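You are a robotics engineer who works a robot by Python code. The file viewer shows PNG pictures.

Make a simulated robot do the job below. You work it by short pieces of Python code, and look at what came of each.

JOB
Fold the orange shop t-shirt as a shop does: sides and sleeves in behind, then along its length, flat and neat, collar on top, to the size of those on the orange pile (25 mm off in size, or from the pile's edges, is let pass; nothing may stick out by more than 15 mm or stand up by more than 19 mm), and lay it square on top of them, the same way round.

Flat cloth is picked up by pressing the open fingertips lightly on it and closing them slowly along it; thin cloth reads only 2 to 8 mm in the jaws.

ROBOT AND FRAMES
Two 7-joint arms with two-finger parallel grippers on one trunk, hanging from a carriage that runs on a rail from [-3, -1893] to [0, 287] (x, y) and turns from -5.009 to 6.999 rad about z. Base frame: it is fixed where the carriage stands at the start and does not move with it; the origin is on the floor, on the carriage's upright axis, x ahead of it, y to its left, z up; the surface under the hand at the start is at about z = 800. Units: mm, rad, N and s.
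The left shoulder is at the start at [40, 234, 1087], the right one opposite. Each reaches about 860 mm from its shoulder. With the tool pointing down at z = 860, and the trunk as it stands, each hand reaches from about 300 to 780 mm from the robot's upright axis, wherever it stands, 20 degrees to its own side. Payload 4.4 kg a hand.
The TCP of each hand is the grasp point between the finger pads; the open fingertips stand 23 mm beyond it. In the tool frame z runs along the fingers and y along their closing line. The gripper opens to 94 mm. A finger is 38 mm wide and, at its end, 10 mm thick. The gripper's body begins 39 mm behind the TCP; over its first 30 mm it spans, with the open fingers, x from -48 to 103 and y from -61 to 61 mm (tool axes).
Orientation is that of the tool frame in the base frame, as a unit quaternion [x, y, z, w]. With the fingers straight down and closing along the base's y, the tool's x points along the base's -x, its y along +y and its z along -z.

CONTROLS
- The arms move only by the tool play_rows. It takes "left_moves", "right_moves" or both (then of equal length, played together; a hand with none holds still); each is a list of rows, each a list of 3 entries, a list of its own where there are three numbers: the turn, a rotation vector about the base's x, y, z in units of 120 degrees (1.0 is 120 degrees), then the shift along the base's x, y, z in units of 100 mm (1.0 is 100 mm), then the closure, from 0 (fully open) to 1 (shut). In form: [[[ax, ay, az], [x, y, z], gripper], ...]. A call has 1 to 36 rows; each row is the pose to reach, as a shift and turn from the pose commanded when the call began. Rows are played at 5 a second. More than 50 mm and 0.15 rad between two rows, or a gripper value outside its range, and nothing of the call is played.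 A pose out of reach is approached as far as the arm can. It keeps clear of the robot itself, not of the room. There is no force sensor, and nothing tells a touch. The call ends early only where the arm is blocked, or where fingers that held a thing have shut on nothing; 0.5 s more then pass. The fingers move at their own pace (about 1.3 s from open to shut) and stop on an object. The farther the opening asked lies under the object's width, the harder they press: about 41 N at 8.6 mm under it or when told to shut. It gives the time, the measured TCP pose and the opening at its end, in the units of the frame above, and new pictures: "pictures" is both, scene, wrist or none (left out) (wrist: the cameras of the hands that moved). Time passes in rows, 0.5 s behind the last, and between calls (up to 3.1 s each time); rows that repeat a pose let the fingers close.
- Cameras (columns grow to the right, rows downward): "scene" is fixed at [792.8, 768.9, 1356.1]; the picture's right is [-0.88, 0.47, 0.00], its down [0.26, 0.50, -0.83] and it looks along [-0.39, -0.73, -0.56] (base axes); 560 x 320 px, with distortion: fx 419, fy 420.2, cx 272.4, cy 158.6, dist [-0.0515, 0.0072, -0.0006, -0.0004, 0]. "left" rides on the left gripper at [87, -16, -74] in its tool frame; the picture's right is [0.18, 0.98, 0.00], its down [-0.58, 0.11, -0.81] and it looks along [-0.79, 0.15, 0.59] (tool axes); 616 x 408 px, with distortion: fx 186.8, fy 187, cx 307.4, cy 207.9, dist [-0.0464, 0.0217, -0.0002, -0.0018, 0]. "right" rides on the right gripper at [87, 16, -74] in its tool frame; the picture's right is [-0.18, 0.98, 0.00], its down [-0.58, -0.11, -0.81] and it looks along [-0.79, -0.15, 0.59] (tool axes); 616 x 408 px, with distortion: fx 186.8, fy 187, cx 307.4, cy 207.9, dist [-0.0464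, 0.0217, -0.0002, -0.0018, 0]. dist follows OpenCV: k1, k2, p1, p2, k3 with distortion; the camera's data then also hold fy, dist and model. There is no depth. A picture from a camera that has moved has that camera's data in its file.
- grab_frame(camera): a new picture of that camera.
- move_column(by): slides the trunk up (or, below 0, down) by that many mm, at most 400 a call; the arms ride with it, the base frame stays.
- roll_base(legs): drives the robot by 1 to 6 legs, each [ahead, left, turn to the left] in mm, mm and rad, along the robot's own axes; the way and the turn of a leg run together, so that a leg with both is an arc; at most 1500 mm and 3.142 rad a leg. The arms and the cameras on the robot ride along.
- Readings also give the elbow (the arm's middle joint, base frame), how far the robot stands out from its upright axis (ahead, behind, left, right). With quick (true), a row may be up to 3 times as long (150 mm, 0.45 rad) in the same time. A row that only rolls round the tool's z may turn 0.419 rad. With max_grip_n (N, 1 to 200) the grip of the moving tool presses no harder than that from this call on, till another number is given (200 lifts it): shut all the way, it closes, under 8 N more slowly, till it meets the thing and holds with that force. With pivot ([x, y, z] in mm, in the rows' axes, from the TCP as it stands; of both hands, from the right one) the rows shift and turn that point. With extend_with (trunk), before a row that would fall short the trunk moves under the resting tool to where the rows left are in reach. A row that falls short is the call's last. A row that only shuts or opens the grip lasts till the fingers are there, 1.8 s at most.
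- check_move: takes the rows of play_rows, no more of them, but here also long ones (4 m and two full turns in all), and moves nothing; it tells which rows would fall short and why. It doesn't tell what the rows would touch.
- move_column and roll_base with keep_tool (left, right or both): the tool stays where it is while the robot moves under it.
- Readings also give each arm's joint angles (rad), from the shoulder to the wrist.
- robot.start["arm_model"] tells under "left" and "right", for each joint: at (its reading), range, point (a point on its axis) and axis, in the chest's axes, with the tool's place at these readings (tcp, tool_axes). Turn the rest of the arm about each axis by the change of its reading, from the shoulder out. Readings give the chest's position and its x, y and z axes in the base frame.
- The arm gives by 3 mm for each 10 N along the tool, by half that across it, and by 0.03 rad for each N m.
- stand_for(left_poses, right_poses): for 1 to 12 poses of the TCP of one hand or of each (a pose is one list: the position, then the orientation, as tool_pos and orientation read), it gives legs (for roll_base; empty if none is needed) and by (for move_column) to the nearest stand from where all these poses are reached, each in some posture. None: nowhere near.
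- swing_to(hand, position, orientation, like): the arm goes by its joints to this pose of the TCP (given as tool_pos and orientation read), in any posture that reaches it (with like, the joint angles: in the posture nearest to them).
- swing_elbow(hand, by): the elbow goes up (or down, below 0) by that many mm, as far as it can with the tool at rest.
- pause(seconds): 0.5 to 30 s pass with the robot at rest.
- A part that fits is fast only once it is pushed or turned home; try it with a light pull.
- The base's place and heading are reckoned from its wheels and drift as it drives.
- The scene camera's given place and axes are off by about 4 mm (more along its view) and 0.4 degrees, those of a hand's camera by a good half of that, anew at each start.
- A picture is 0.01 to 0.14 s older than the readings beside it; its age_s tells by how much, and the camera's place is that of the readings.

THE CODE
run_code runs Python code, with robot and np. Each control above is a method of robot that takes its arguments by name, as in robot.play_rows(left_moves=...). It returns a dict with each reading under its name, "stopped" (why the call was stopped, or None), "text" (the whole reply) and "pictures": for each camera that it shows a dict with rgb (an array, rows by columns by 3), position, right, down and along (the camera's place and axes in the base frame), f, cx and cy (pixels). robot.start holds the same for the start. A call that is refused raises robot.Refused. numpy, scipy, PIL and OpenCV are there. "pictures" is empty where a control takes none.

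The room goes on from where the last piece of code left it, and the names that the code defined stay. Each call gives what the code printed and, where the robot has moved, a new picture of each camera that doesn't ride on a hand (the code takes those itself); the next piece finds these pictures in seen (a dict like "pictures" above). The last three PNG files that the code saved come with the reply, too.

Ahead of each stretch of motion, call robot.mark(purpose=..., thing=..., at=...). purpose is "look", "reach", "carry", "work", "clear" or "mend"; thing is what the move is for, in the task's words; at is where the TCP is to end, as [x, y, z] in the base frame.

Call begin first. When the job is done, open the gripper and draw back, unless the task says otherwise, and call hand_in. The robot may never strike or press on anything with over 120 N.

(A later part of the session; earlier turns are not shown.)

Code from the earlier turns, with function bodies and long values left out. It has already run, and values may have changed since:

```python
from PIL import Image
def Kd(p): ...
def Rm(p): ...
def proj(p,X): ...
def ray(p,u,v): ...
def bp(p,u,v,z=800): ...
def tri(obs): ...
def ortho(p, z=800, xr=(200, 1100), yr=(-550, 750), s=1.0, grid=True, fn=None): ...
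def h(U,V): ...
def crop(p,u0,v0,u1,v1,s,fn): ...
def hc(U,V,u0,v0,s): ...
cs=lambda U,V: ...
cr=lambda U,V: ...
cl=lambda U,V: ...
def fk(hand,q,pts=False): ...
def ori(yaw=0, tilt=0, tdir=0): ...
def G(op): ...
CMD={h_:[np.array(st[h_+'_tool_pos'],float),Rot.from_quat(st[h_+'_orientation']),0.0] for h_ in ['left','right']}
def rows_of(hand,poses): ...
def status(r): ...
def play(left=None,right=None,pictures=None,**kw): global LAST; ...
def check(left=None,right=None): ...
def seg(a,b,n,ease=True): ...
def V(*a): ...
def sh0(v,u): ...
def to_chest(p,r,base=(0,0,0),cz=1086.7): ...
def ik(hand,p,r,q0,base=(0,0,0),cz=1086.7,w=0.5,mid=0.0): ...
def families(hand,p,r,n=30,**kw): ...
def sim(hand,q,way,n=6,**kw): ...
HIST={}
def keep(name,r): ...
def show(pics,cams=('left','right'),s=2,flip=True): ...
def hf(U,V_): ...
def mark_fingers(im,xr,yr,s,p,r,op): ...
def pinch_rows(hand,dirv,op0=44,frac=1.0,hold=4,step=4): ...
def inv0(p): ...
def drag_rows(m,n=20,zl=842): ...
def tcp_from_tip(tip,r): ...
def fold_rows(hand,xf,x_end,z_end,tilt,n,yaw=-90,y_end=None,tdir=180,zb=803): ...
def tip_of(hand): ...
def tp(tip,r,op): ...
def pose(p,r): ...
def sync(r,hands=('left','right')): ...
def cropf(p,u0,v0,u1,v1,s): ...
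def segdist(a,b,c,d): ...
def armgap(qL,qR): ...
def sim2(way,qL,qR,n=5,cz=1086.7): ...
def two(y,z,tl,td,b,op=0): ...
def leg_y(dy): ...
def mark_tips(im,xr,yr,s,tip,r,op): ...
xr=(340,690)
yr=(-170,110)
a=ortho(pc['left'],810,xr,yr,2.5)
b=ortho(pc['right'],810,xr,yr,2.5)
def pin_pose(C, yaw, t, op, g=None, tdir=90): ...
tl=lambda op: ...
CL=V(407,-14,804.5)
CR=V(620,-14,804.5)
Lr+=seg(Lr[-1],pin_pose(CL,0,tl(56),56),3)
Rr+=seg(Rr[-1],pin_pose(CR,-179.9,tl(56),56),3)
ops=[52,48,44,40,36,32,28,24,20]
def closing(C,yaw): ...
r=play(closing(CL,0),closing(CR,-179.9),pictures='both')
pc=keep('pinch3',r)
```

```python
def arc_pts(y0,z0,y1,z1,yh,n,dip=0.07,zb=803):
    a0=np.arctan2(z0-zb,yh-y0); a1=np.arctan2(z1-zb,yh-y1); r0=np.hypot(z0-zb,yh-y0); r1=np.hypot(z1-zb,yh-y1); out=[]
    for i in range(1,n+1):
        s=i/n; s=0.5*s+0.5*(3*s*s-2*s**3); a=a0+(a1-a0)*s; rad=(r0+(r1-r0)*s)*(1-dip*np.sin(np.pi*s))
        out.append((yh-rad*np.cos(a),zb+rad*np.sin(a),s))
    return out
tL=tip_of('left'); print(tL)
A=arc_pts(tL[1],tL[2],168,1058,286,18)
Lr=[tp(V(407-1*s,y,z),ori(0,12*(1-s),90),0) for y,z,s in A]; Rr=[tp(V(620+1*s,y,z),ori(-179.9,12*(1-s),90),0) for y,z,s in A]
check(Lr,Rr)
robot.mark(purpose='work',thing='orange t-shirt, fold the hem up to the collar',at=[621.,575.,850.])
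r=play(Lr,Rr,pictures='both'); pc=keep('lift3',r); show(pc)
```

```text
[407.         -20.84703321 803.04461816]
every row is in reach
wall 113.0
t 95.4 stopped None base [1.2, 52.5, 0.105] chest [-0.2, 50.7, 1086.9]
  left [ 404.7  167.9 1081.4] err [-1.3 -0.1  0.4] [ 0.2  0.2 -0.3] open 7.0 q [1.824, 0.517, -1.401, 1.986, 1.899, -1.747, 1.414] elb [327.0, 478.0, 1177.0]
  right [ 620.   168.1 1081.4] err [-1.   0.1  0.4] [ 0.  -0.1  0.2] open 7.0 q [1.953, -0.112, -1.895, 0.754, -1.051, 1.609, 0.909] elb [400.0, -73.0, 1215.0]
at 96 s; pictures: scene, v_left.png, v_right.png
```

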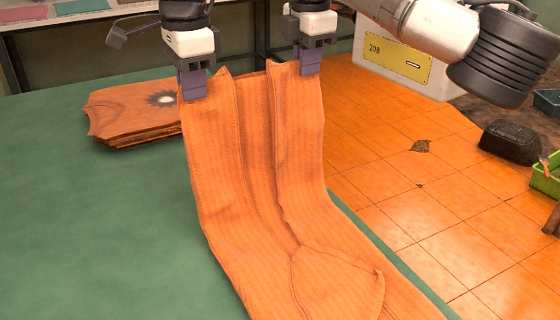

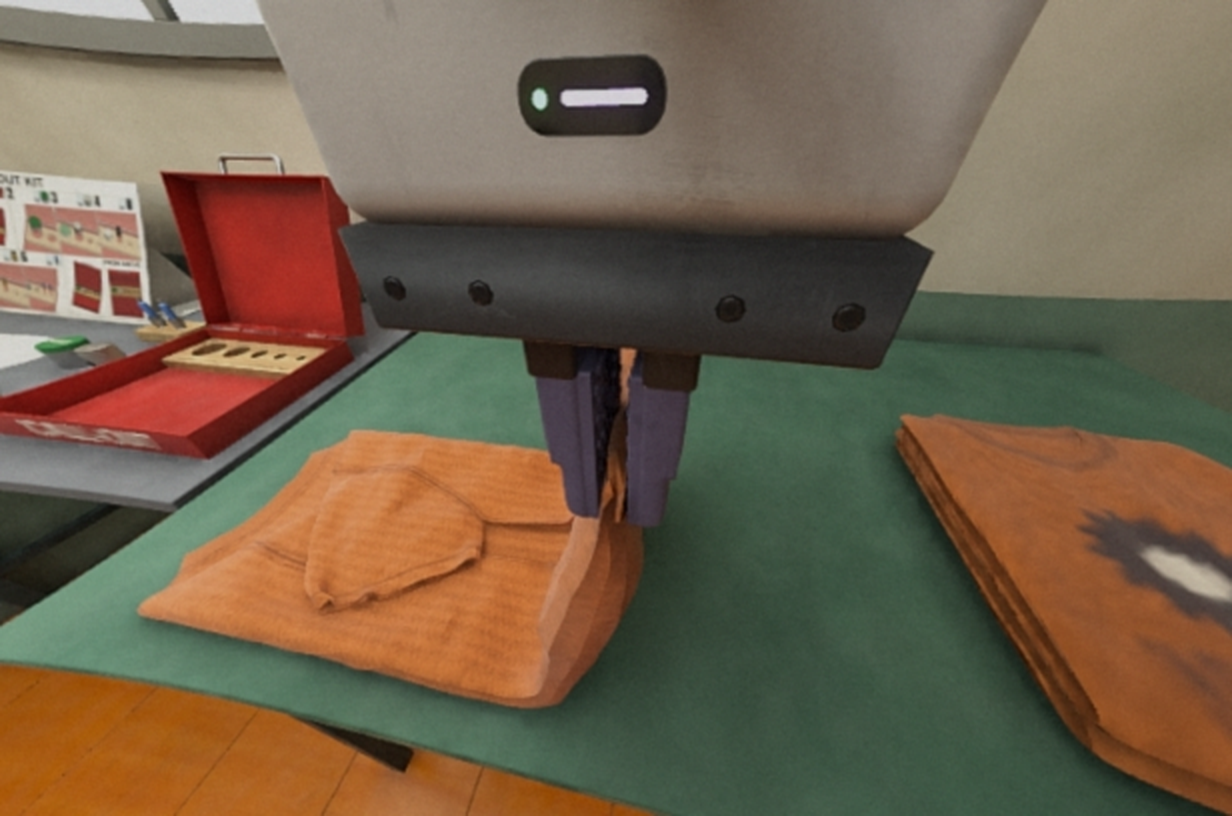

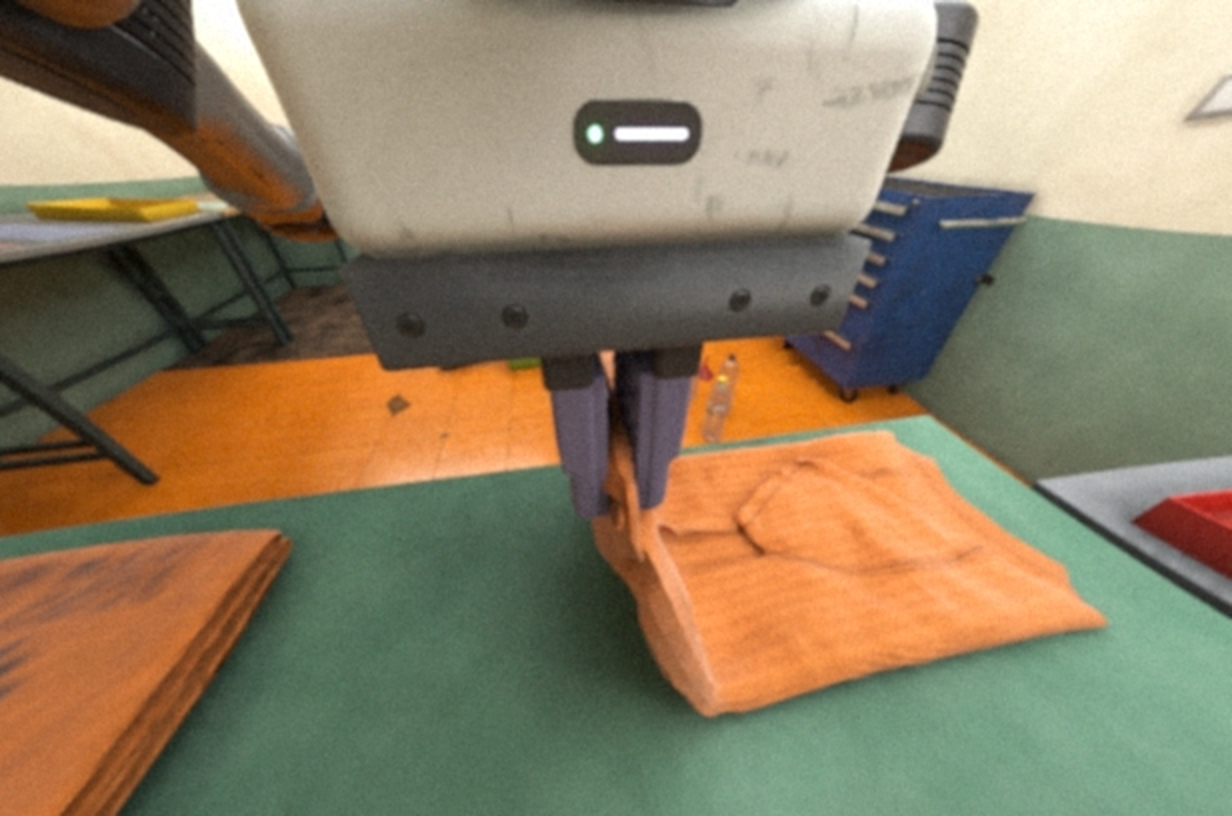

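```python
a=ortho(pc['left'],806,(340,700),(250,720),1.8); b=ortho(pc['right'],806,(340,700),(250,720),1.8)
Image.fromarray(np.hstack([a,b])).save('a.png')
a=ortho(pc['left'],852,(400,820),(-440,-90),2); b=ortho(pc['right'],852,(400,820),(-440,-90),2)
Image.fromarray(np.hstack([a,b])).save('b.png')
L3,R3=pc['left'],pc['right']
for k,o in dict(shN=[(L3,*hf(138,611)),(R3,*hf(892,433))],pkN=[(L3,*hf(186,553)),(R3,*hf(933,460))],pkF=[(L3,*hf(312,453)),(R3,*hf(1064,568))],shF=[(L3,*hf(352,431)),(R3,*hf(1108,624))],
  noseL=[(L3,*hf(1098,722)),(R3,*hf(279,532))], sun=[(L3,*hf(1192,573)),cr(362,243),cs(637,296)],pShL=[(L3,*hf(901,416)),cr(962,697),cs(278,539)]).items():
    X,e=tri(o); print(k,X.round(1),e)
```

```text
shN [392.3 607.8 805.7] [array([1.2, 0.4]), array([ 0.5, -0.4])]
pkN [443.8 630.8 801.6] [array([-0.7, -0.3]), array([-0.4,  0.3])]
pkF [593.9 626.7 801.4] [array([0.1, 0. ]), array([ 0.1, -0. ])]
shF [639.9 599.1 805.4] [array([-0.1, -0.1]), array([-0.3,  0.1])]
noseL [ 443.4 -134.4  844.4] [array([3. , 0.3]), array([1.4, 0.4])]
sun [ 568.3 -272.   855. ] [array([9. , 2.9]), array([-5.4, -0.5]), array([1. , 0.3])]
pShL [ 751.6 -141.5  852.6] [array([2.3, 0.6]), array([-1.9, -1.2]), array([-0.4, -0.5])]
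at 96 s; pictures: a.png, b.png
```

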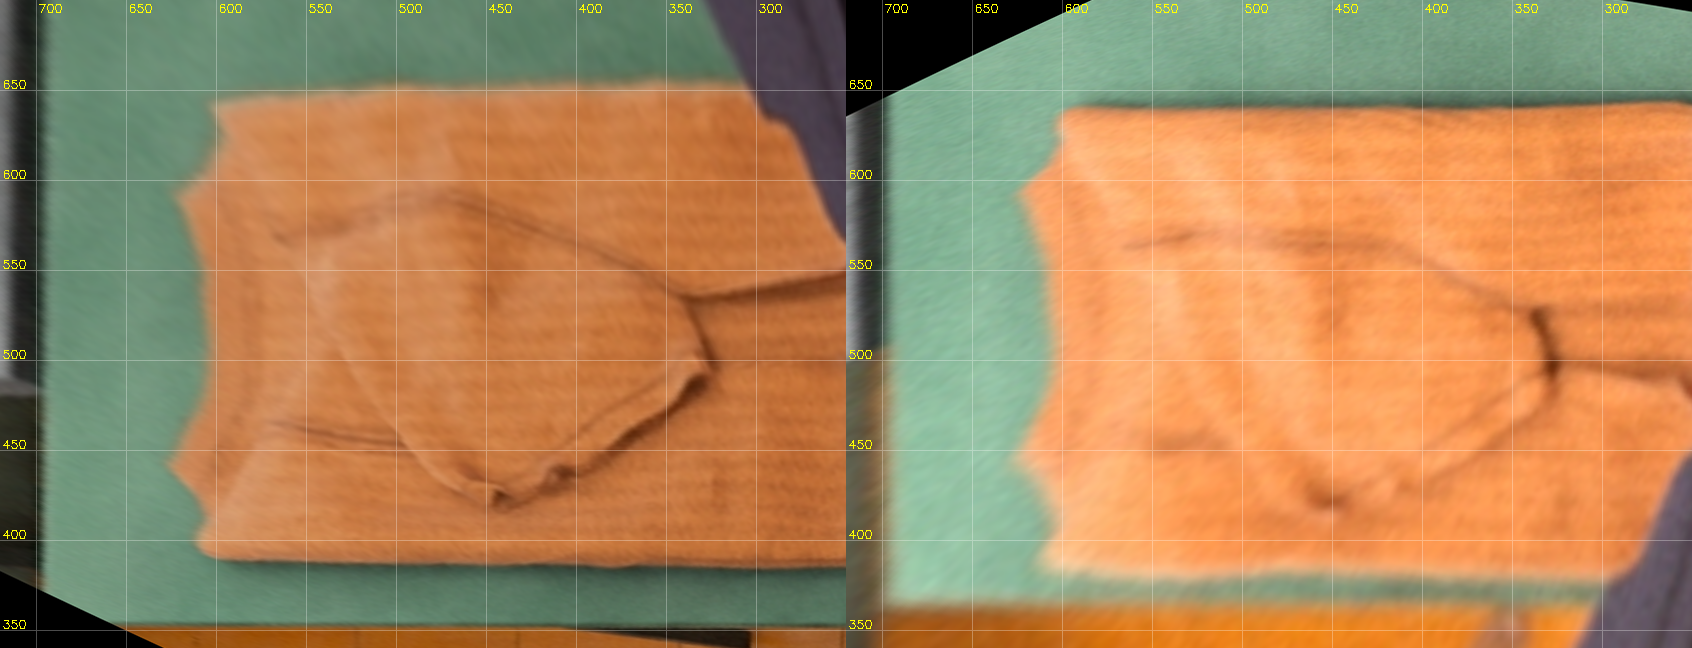

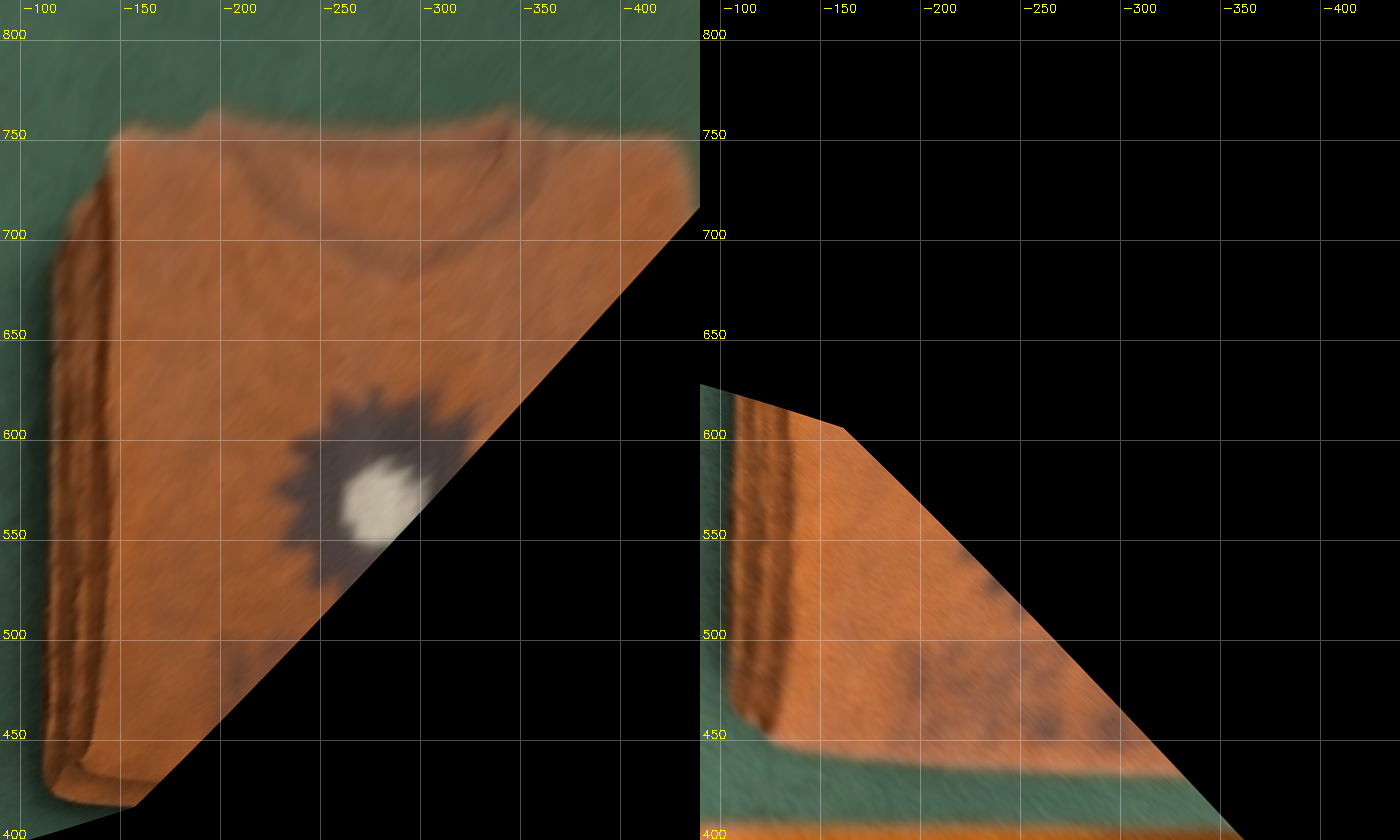

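```python
r=robot.roll_base(legs=[leg_y(232)]); LAST=r; status(r); sync(r)
r=robot.roll_base(legs=[[0,0,0.67]],keep_tool='both'); LAST=r; status(r); sync(r)
pc={c:robot.grab_frame(camera=c)['pictures'][c] for c in ['left','right']}; show(pc)
```

```text
t 98.2 stopped None base [2.0, 284.6, 0.103] chest [0.4, 284.1, 1087.0]
  left [ 405.3  402.8 1080.8] err [-7.000e-01  2.348e+02 -2.000e-01] [ 0.2  0.2 -0.1] open 7.0 q [1.822, 0.517, -1.401, 1.986, 1.897, -1.747, 1.414] elb [327.0, 712.0, 1177.0]
  right [ 620.1  403.5 1081. ] err [ -0.9 235.5   0. ] [ 0.  -0.1  0.4] open 7.0 q [1.953, -0.11, -1.895, 0.757, -1.051, 1.607, 0.913] elb [401.0, 161.0, 1215.0]
t 104.7 stopped None base [0.5, 286.9, 0.762] chest [0.4, 283.6, 1087.5]
  left [ 406.2  397.3 1080.4] err [ 0.9 -5.5 -0.4] [ 0.1  0.1 -0.8] open 7.0 q [1.829, -0.22, -1.384, 1.443, 1.808, -1.735, 0.93] elb [195.0, 638.0, 1185.1]
  right [ 621.3  395.5 1080.4] err [ 1.2 -8.  -0.6] [ 0.1 -0.1 -0.9] open 7.0 q [2.243, 0.915, -2.101, 1.649, -1.183, 1.567, 1.396] elb [533.0, 80.0, 1231.0]
at 105 s; pictures: scene, v_left.png, v_right.png
```

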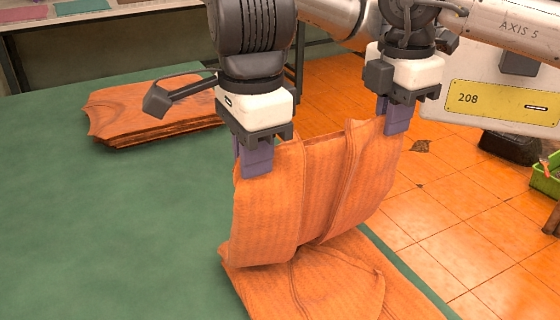

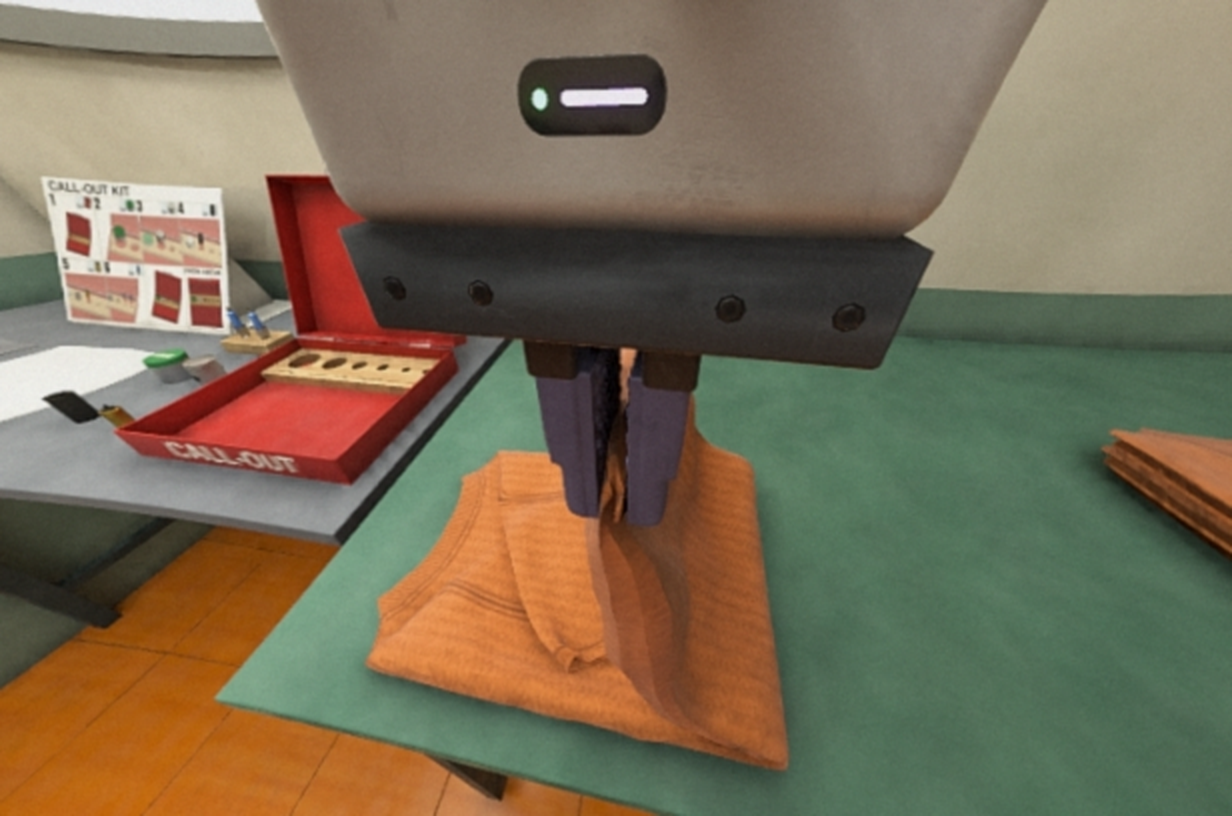

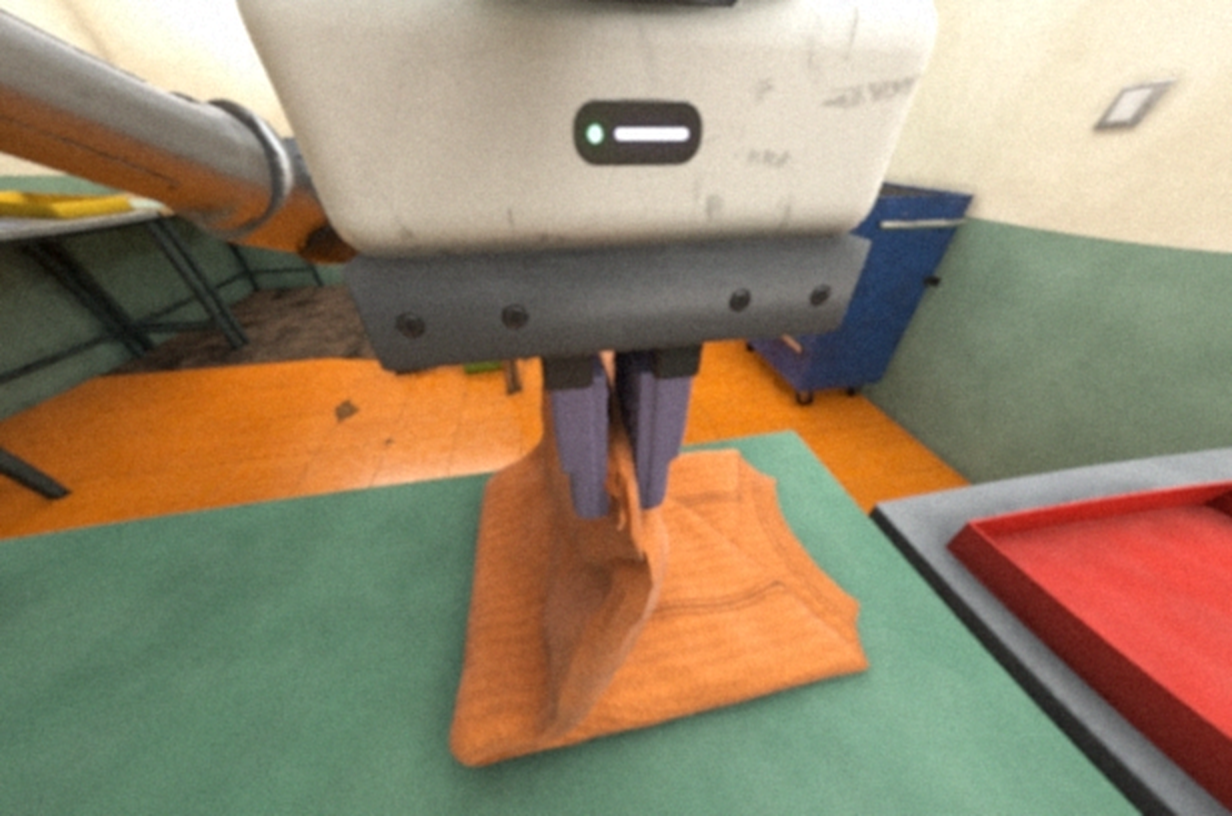

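```python
L4,R4=pc['left'],pc['right']; HIST['apex3']=pc
a=ortho(L4,810,(340,700),(220,720),1.7); b=ortho(R4,810,(340,700),(220,720),1.7)
Image.fromarray(np.hstack([a,b])).save('a.png')
for k,o in dict(shN=[(L4,*hf(366,663)),(R4,*hf(738,451))],pkN=[(L4,*hf(379,600)),(R4,*hf(776,479))],pkF=[(L4,*hf(464,476)),(R4,*hf(857,603))],shF=[(L4,*hf(499,452)),(R4,*hf(868,668))],
   nN=[(L4,*hf(787,768)),(R4,*hf(490,475))],nF=[(L4,*hf(750,460)),(R4,*hf(455,758))]).items():
    X,e=tri(o); print(k,X.round(1),e)
```

```text
shN [392.1 604.5 808.7] [array([0.7, 0.3]), array([ 0.4, -0.2])]
pkN [441.1 632.9 801.7] [array([0.8, 0.4]), array([ 0.6, -0.3])]
pkF [594.6 624.8 806. ] [array([0.5, 0.3]), array([ 0.8, -0.4])]
shF [640.9 597.8 806.8] [array([0.4, 0.2]), array([ 0.7, -0.3])]
nN [384.2 287.2 821.7] [array([3.1, 0.6]), array([1.6, 0.1])]
nF [640.2 287.2 843.8] [array([ 1.8, -0.1]), array([ 3.5, -0.5])]
at 105 s; pictures: a.png
```

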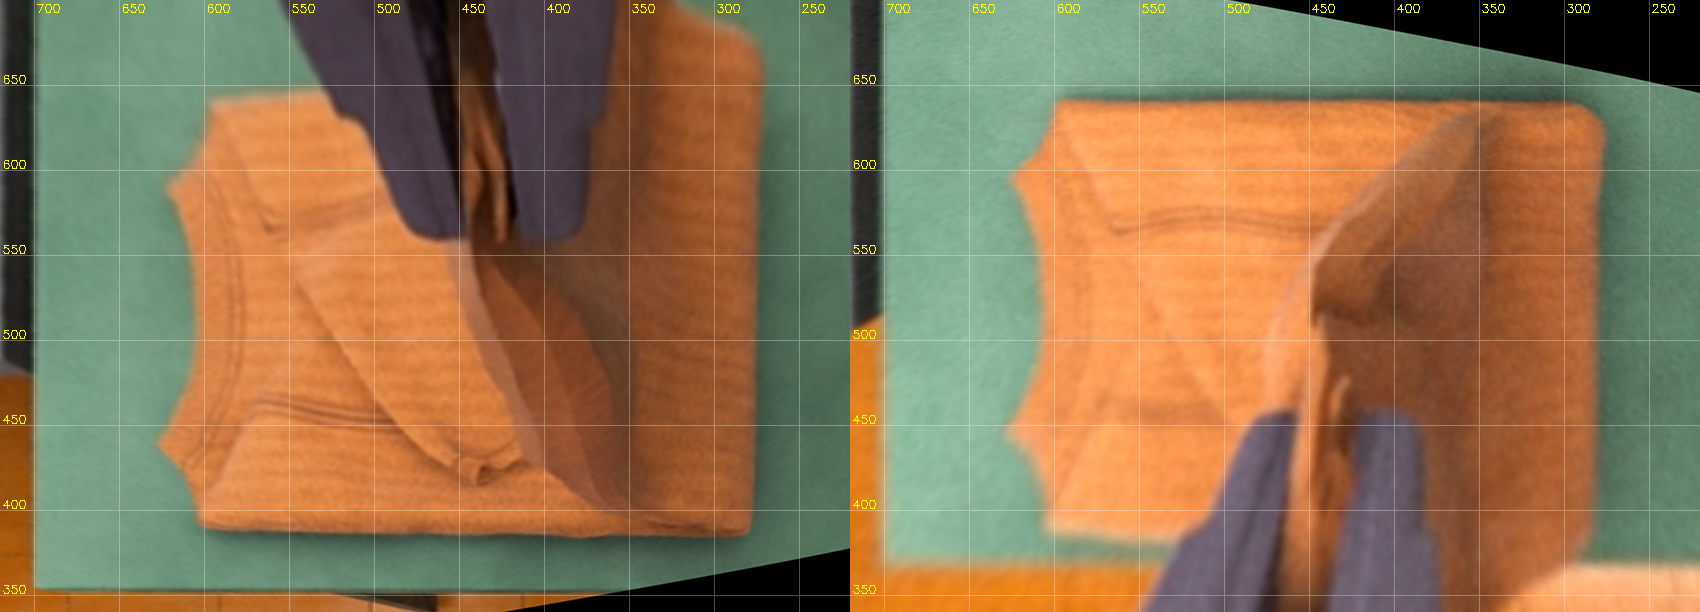

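```python
tL=tip_of('left'); tR=tip_of('right'); print(tL,tR)
A=arc_pts(tL[1],tL[2],582,833,297,18,dip=0.015)
Lr=[tp(V(tL[0]+(409-tL[0])*s,y+1*s,z),ori(0,25*s,-90),0) for y,z,s in A]; Rr=[tp(V(tR[0]+(623-tR[0])*s,y-2,z),ori(-179.9,25*s,-90),0) for y,z,s in A]
check(Lr,Rr)
r=play(Lr,Rr,pictures='both'); pc=keep('fold3',r); show(pc)
ortho(pc['scene'],825,(300,750),(150,600),2,fn='a.png');
```

```text
[ 406.06311522  397.43909259 1057.40082793] [ 621.39218206  395.54563104 1057.40023   ]
every row is in reach
wall 134.9
t 109.2 stopped None base [0.5, 286.9, 0.762] chest [0.4, 283.6, 1086.7]
  left [409.1 592.4 853.7] err [ 0.1 -0.3 -0.1] [ 0.  -0.   0.4] open 6.7 q [1.314, 0.204, -1.433, 1.4, 1.709, -1.435, 0.396] elb [98.0, 763.0, 996.0]
  right [622.7 589.3 854. ] err [-0.3 -0.4  0.2] [-0.1  0.  -0.2] open 6.5 q [1.628, 0.161, -2.173, 0.707, -1.213, 1.658, 1.225] elb [486.0, 375.0, 1090.0]
at 110 s; pictures: scene, v_left.png, v_right.png, a.png
```

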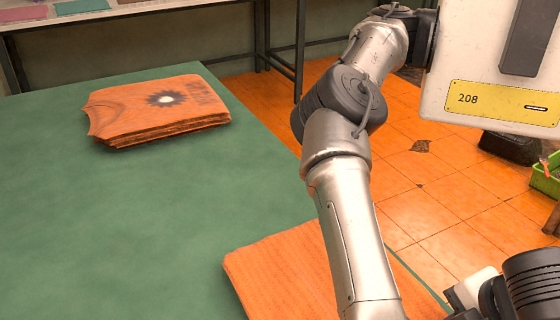

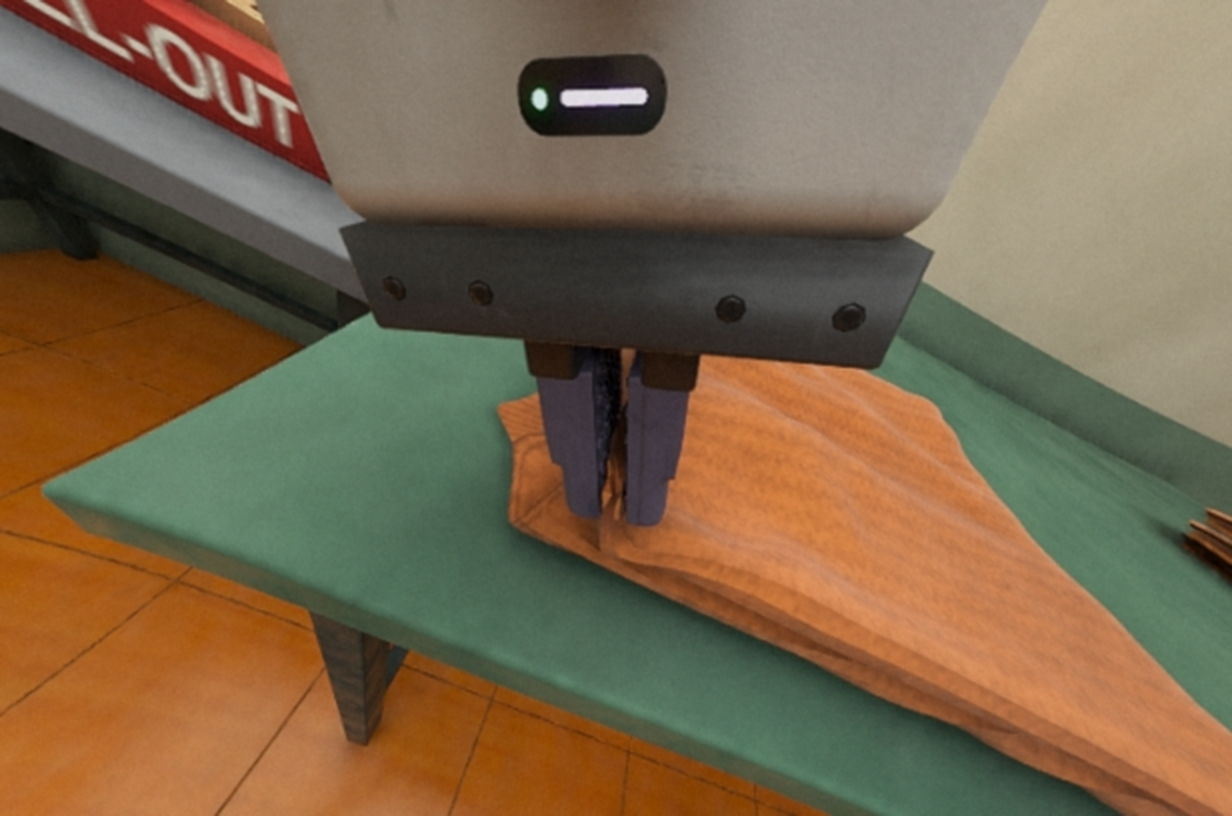

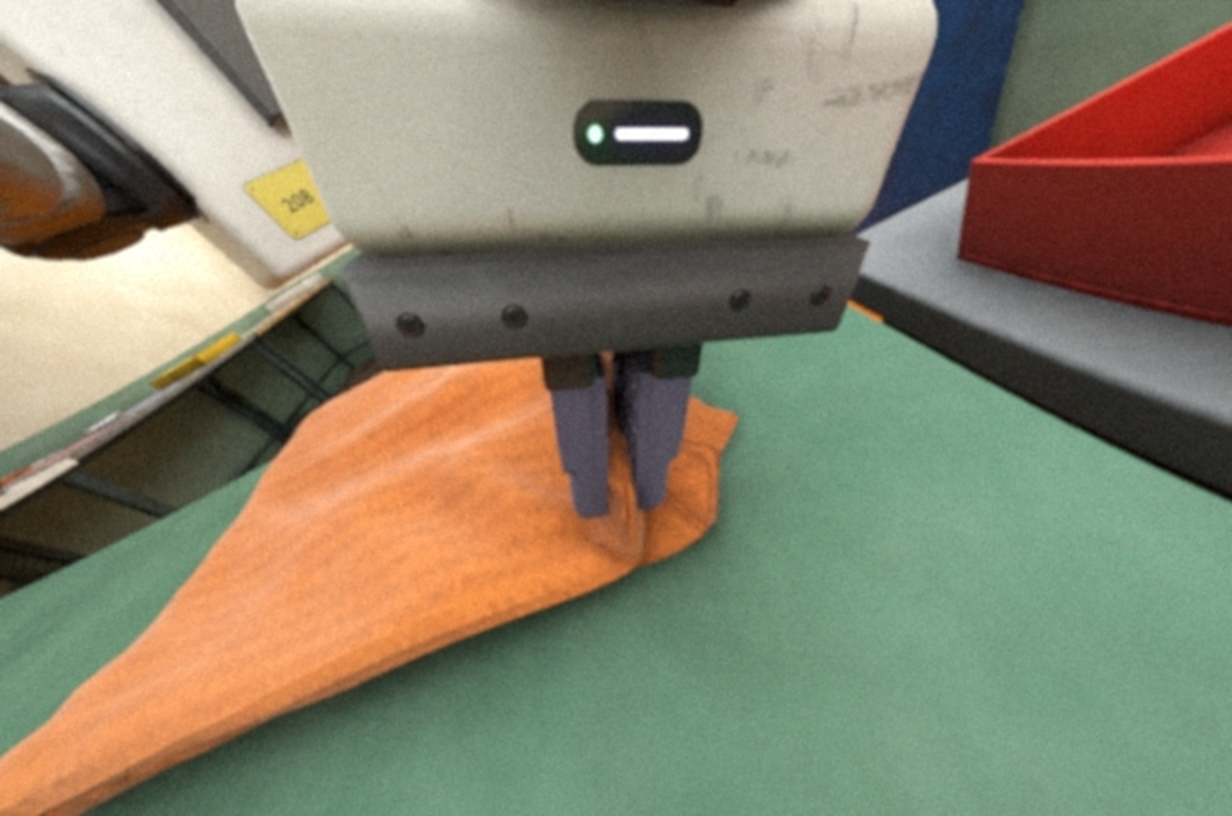

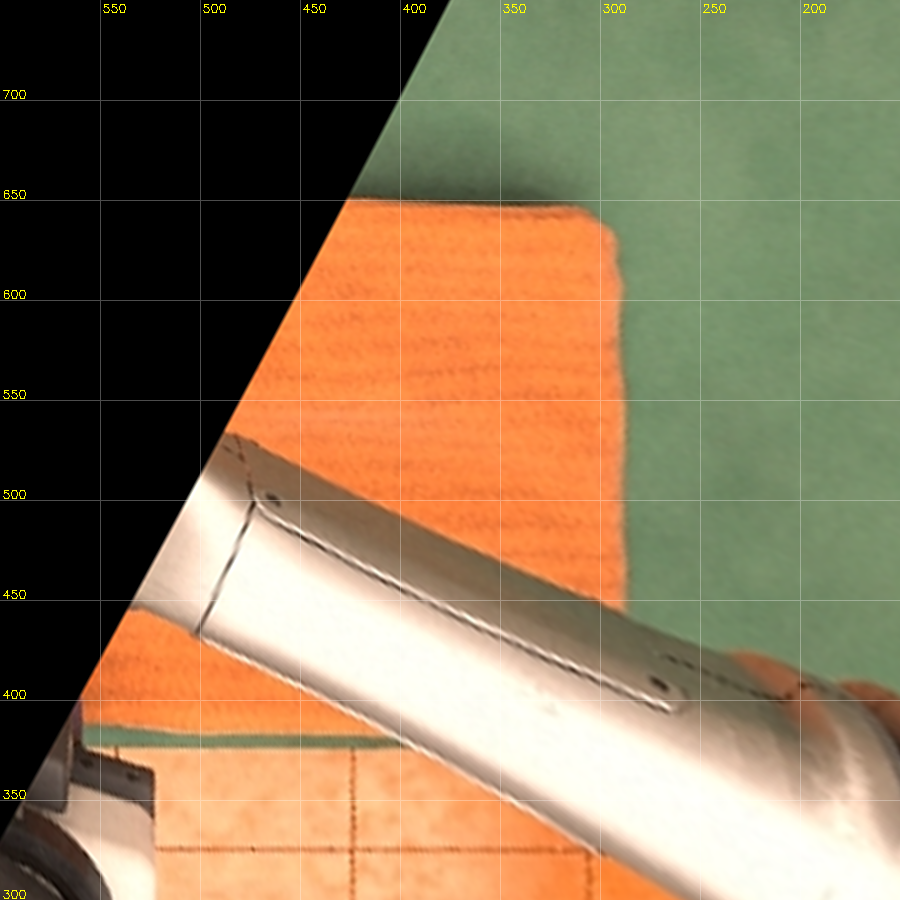

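```python
robot.mark(purpose='work',thing='orange t-shirt, let go and brush the hem flat',at=[623.,655.,840.])
def relbrush(hand,x,dy,yaw):
    a=seg(CMD[hand],tp(V(x,598+dy,831),ori(yaw,10,-90),38),5,False); a=[(p,q,min(g,G(20))) for p,q,g in a]
    a+=seg(a[-1],tp(V(x,603+dy,821),ori(yaw),36),2,False)
    a+=seg(a[-1],tp(V(x,656+dy,816),ori(yaw,4,90),32),7,False)
    a+=seg(a[-1],tp(V(x,650+dy,880),ori(yaw),44),4,False)
    a+=seg(a[-1],tp(V(x,540,960),ori(yaw),50),6)
    return a
Lr=relbrush('left',409,1,0);Rr=relbrush('right',623,-2,-179.9)
check(Lr,Rr)
r=play(Lr,Rr,pictures='both'); pc=keep('brush3',r); show(pc)
a=ortho(pc['left'],822,(340,700),(220,720),1.7); b=ortho(pc['right'],822,(340,700),(220,720),1.7)
Image.fromarray(np.hstack([a,b])).save('a.png')
```

```text
every row is in reach
wall 127.3
t 116.4 stopped None base [0.5, 286.9, 0.762] chest [0.4, 283.8, 1087.5]
  left [408.9 539.8 983.2] err [-0.1 -0.2  0.2] [0.3 0.  0.2] open 48.5 q [1.63, 0.052, -1.482, 1.538, 1.625, -1.669, 0.731] elb [147.0, 731.0, 1113.0]
  right [623.  540.  982.8] err [ 0.   0.  -0.2] [-0.  -0.  -0.1] open 50.4 q [1.953, 0.569, -2.082, 1.33, -1.182, 1.375, 1.4] elb [540.0, 228.0, 1197.0]
at 116 s; pictures: scene, v_left.png, v_right.png, a.png
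```

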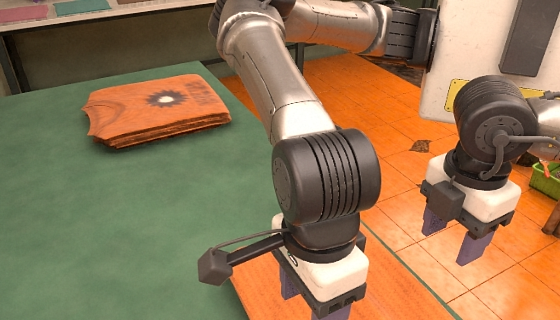

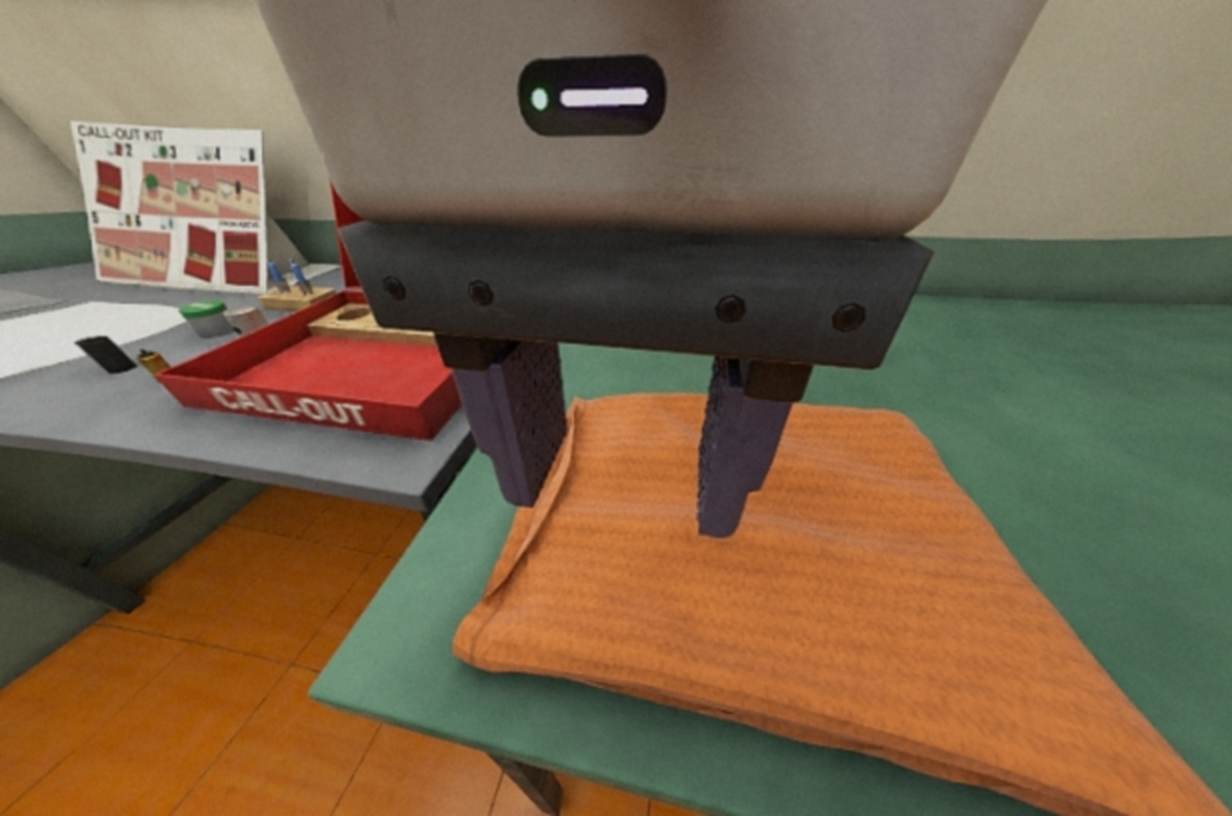

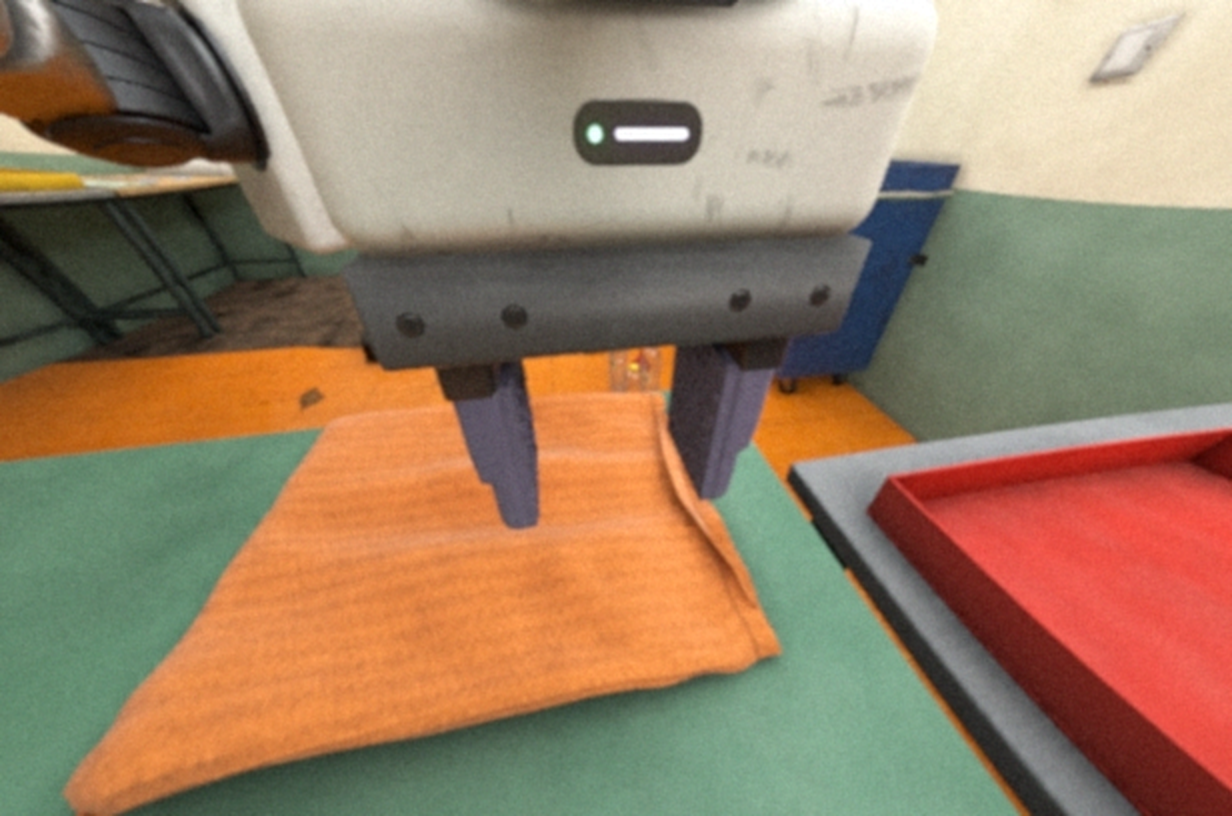

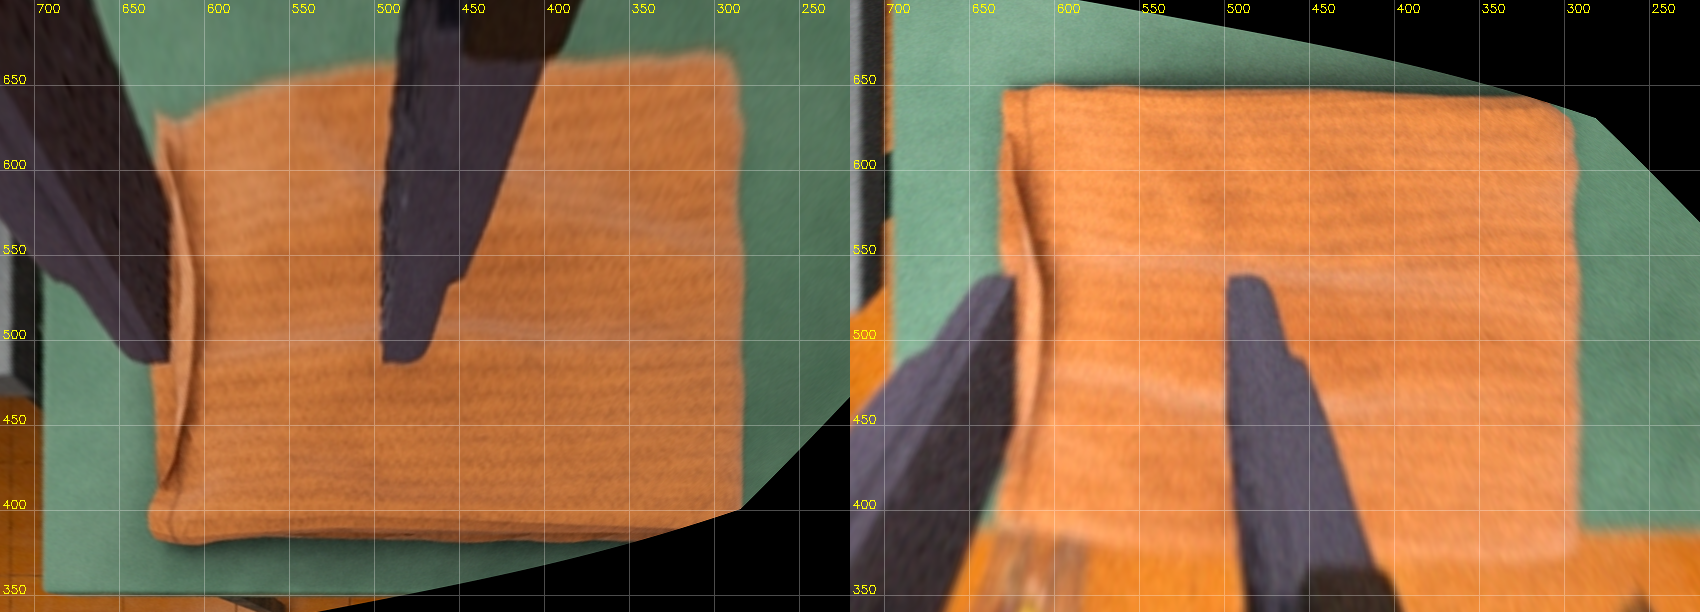

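```python
def pair(c,z,psi,lean,half=105,op=0):
    # c: centre of the two fingertips; psi: turn of the packet (0 on the table, 90 on the pile); lean>0: fingers toward the packet's +y at psi=0
    d=V(np.cos(np.radians(psi)),np.sin(np.radians(psi)))
    r=ori(-179.9+psi,lean,90+psi)
    return (tp(V(*(np.array(c)+half*d),z),r,op),tp(V(*(np.array(c)-half*d),z),r,op))
def wp(c,z,psi,lean,b): return (*pair(c,z,psi,lean),b)
for by,hd,cz in ((130,0,1087),(130,0,1200),(100,-10,1200),(180,-15,1200)):
    print(by,hd,cz)
    b=(0,by,np.radians(hd),cz); b2=(0,-268,0,cz)
    l,r_=pair((515,295),815,0,45)
    qL,e=ik('left',l[0],l[1],V(1.9,0.1,-2.0,1.1,1.0,-1.5,-2.0),base=b[:3],cz=cz,w=.05,mid=3); qR,e2=ik('right',r_[0],r_[1],V(1.7,0.1,-1.9,1.7,-1.2,1.0,1.0),base=b[:3],cz=cz,w=.05,mid=3)
    print(qL.round(2),round(e,1),qR.round(2),round(e2,1),round(armgap(qL,qR)))
    way=[wp((515,295),815,0,45,b),wp((515,330),1030,0,20,b),wp((515,280),1220,10,0,b),wp((600,by),1240,90,-25,b),wp((600,-268),1240,90,-25,b2),wp((810,-268),1230,90,-50,b2),wp((810,-268),1140,90,-50,b2),wp((620,-268),1000,90,-50,b2),wp((450,-268),878,90,-60,b2)]
    sim2(way,qL,qR,cz=cz)
```

```text
130 0 1087
[ 1.59  0.12 -2.09  1.1   1.38 -1.77 -2.16] 0.0 [ 1.11  0.23 -1.46  1.83 -1.99  0.89  1.54] 0.0 162
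L [ 1.94  0.4  -1.88  1.28  1.7  -1.78 -2.34] R [ 1.69 -0.05 -1.36  1.59 -1.48  1.42  1.66] gap 135 err 0.0
L [ 2.14  0.29 -1.75  0.85  2.   -1.92 -2.38] R [ 2.18 -0.09 -1.42  1.22 -1.02  1.84  1.25] gap 130 err 0.0
L [ 2.29  0.37 -1.8   1.31  1.85 -1.52 -0.66] R [ 2.19  0.39 -1.62  1.31 -1.41  1.63 -0.64] gap 149 err 0.0
L [ 2.25  0.38 -1.73  1.31  1.81 -1.56 -0.65] R [ 2.22  0.38 -1.68  1.31 -1.37  1.59 -0.65] gap 210 err 0.0
L [ 2.    0.05 -1.69  0.51  1.46 -1.11 -1.05] R [ 2.    0.05 -1.71  0.52 -1.67  1.11 -1.05] gap 210 err 0.0
L [ 1.88  0.19 -1.67  0.85  1.26 -1.06 -0.81] R [ 1.9   0.19 -1.74  0.85 -1.83  1.03 -0.8 ] gap 210 err 0.0
L [ 1.76  0.57 -1.72  1.91  0.84 -1.31 -0.09] R [ 1.84  0.56 -1.82  1.91 -2.28  1.26 -0.04] gap 210 err 0.0
L [ 1.47  0.58 -1.92  2.43  0.22 -1.76  0.34] R [ 1.67  0.49 -2.13  2.43 -2.84  1.7   0.55] gap 210 err 0.0
130 0 1200
[ 1.3   0.06 -1.93  0.85  1.11 -1.72 -2.23] 0.0 [ 0.89  0.21 -1.47  1.65 -2.07  0.79  1.33] 0.0 154
L [ 1.69  0.44 -1.76  1.34  1.48 -1.73 -2.26] R [ 1.43 -0.05 -1.42  1.64 -1.73  1.39  1.66] gap 147 err 0.0
L [ 1.95  0.44 -1.65  1.18  1.86 -1.78 -2.21] R [ 1.96 -0.04 -1.43  1.48 -1.2   1.72  1.4 ] gap 149 err 0.0
L [ 2.08  0.47 -1.72  1.57  1.63 -1.46 -0.48] R [ 2.02  0.48 -1.64  1.57 -1.56  1.51 -0.48] gap 162 err 0.0
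L [ 2.06  0.47 -1.7   1.57  1.62 -1.47 -0.48] R [ 2.05  0.48 -1.68  1.57 -1.53  1.48 -0.48] gap 210 err 0.0
L [ 1.86  0.21 -1.7   0.89  1.24 -1.03 -0.76] R [ 1.87  0.21 -1.73  0.89 -1.88  1.02 -0.76] gap 210 err 0.0
L [ 1.71  0.26 -1.67  1.    1.05 -0.98 -0.63] R [ 1.75  0.26 -1.76  1.   -2.03  0.94 -0.61] gap 210 err 0.0
L [ 1.5   0.57 -1.71  1.88  0.57 -1.29 -0.04] R [ 1.6   0.55 -1.84  1.88 -2.54  1.23  0.05] gap 210 err 0.0
L [ 1.1   0.6  -1.87  2.24 -0.12 -1.65  0.24] R [ 1.7   0.15 -2.55  2.24 -2.84  1.61  1.01] gap 198 err 11.7
100 -10 1200
[ 1.37  0.39 -2.02  1.17  1.2  -1.7  -2.06] 0.0 [ 0.94 -0.04 -1.56  1.43 -1.94  0.77  1.2 ] 0.0 176
L [ 1.76  0.77 -1.84  1.56  1.5  -1.71 -2.2 ] R [ 1.47 -0.31 -1.47  1.4  -1.67  1.34  1.52] gap 157 err 0.0
L [ 2.03  0.76 -1.72  1.4   1.87 -1.79 -2.14] R [ 2.   -0.31 -1.44  1.22 -1.18  1.7   1.24] gap 157 err 0.0
L [ 2.13  0.7  -1.76  1.73  1.61 -1.52 -0.39] R [ 2.01  0.25 -1.63  1.39 -1.52  1.45 -0.59] gap 163 err 0.0
L [ 2.07  0.47 -1.7   1.57  1.62 -1.47 -0.48] R [ 2.06  0.47 -1.7   1.57 -1.52  1.47 -0.48] gap 210 err 0.0
L [ 1.86  0.21 -1.7   0.89  1.24 -1.03 -0.76] R [ 1.87  0.21 -1.74  0.89 -1.87  1.01 -0.75] gap 210 err 0.0
L [ 1.71  0.26 -1.67  1.    1.05 -0.98 -0.63] R [ 1.75  0.25 -1.76  1.   -2.03  0.94 -0.61] gap 210 err 0.0
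L [ 1.5   0.57 -1.71  1.88  0.57 -1.29 -0.04] R [ 1.6   0.55 -1.84  1.88 -2.54  1.23  0.05] gap 210 err 0.0
L [ 1.1   0.6  -1.87  2.24 -0.12 -1.65  0.24] R [ 1.7   0.15 -2.55  2.24 -2.84  1.61  1.01] gap 198 err 11.7
180 -15 1200
[ 1.38  0.33 -2.04  1.14  1.29 -1.73 -1.97] 0.0 [ 0.93  0.07 -1.54  1.54 -1.85  0.81  1.06] 0.0 185
L [ 1.77  0.72 -1.87  1.59  1.56 -1.72 -2.05] R [ 1.47 -0.19 -1.47  1.57 -1.64  1.35  1.48] gap 176 err 0.0
L [ 2.04  0.73 -1.73  1.45  1.9  -1.77 -1.98] R [ 2.   -0.18 -1.43  1.4  -1.17  1.69  1.2 ] gap 177 err 0.0
L [ 2.16  0.82 -1.78  1.81  1.6  -1.56 -0.35] R [ 2.    0.13 -1.61  1.29 -1.52  1.43 -0.65] gap 163 err 0.0
L [ 2.07  0.47 -1.7   1.57  1.62 -1.47 -0.48] R [ 2.06  0.47 -1.7   1.57 -1.52  1.47 -0.48] gap 210 err 0.0
L [ 1.86  0.21 -1.7   0.89  1.24 -1.03 -0.76] R [ 1.87  0.21 -1.74  0.89 -1.87  1.01 -0.75] gap 210 err 0.0
L [ 1.71  0.26 -1.67  1.    1.05 -0.98 -0.63] R [ 1.75  0.25 -1.76  1.   -2.03  0.94 -0.61] gap 210 err 0.0
L [ 1.5   0.57 -1.71  1.88  0.57 -1.29 -0.04] R [ 1.6   0.55 -1.84  1.88 -2.54  1.23  0.05] gap 210 err 0.0
L [ 1.1   0.6  -1.87  2.24 -0.12 -1.65  0.24] R [ 1.7   0.15 -2.55  2.24 -2.84  1.61  1.01] gap 198 err 11.7
at 116 s; pictures: none, as the robot has not moved
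```

```python
robot.mark(purpose='reach',thing='orange t-shirt, corners of the fold',at=[410.,285.,835.])
Lr=seg(CMD['left'],tp(V(460,490,960),ori(-80),50),14); Rr=seg(CMD['right'],tp(V(500,200,960),ori(-179.9),50),14)
c_=check(Lr,Rr)
if 'every row' in c_['text']:
    r=play(Lr,Rr,pictures='wrist'); pc=keep('mid4',r); show(pc)
    r=robot.roll_base(legs=[[0,0,-1.06],[-84*np.sin(-0.298),-84*np.cos(-0.298),0]],keep_tool='both'); LAST=r; status(r); sync(r)
```

```text
every row is in reach
wall 3.0
t 119.7 stopped None base [0.5, 286.9, 0.762] chest [0.4, 283.7, 1087.2]
  left [460.2 489.8 982.8] err [ 0.2 -0.2 -0.2] [0.1 0.2 0.2] open 48.5 q [1.625, -0.147, -1.468, 1.3, 1.597, -1.679, -0.703] elb [191.0, 671.0, 1110.0]
  right [500.  199.7 983.3] err [ 0.  -0.3  0.3] [ 0.   0.  -0.1] open 50.4 q [2.288, 1.621, -2.056, 2.386, -1.424, 1.752, 1.548] elb [462.0, -119.0, 1082.0]
t 130.7 stopped None base [-1.9, 195.5, -0.273] chest [-0.2, 199.0, 1086.6]
  left [459.5 489.3 982.9] err [-0.5 -0.7 -0.1] [-0.3 -0.2 -0. ] open 48.5 q [1.555, 1.457, -1.365, 2.217, 1.684, -1.719, -0.361] elb [269.0, 751.0, 1092.0]
  right [499.7 198.9 983.2] err [-0.3 -1.1  0.2] [0.1 0.2 0.1] open 50.4 q [1.899, -0.072, -1.826, 1.393, -1.187, 1.368, 1.11] elb [333.0, -77.0, 1199.0]
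at 131 s; pictures: scene, v_left.png, v_right.png
```

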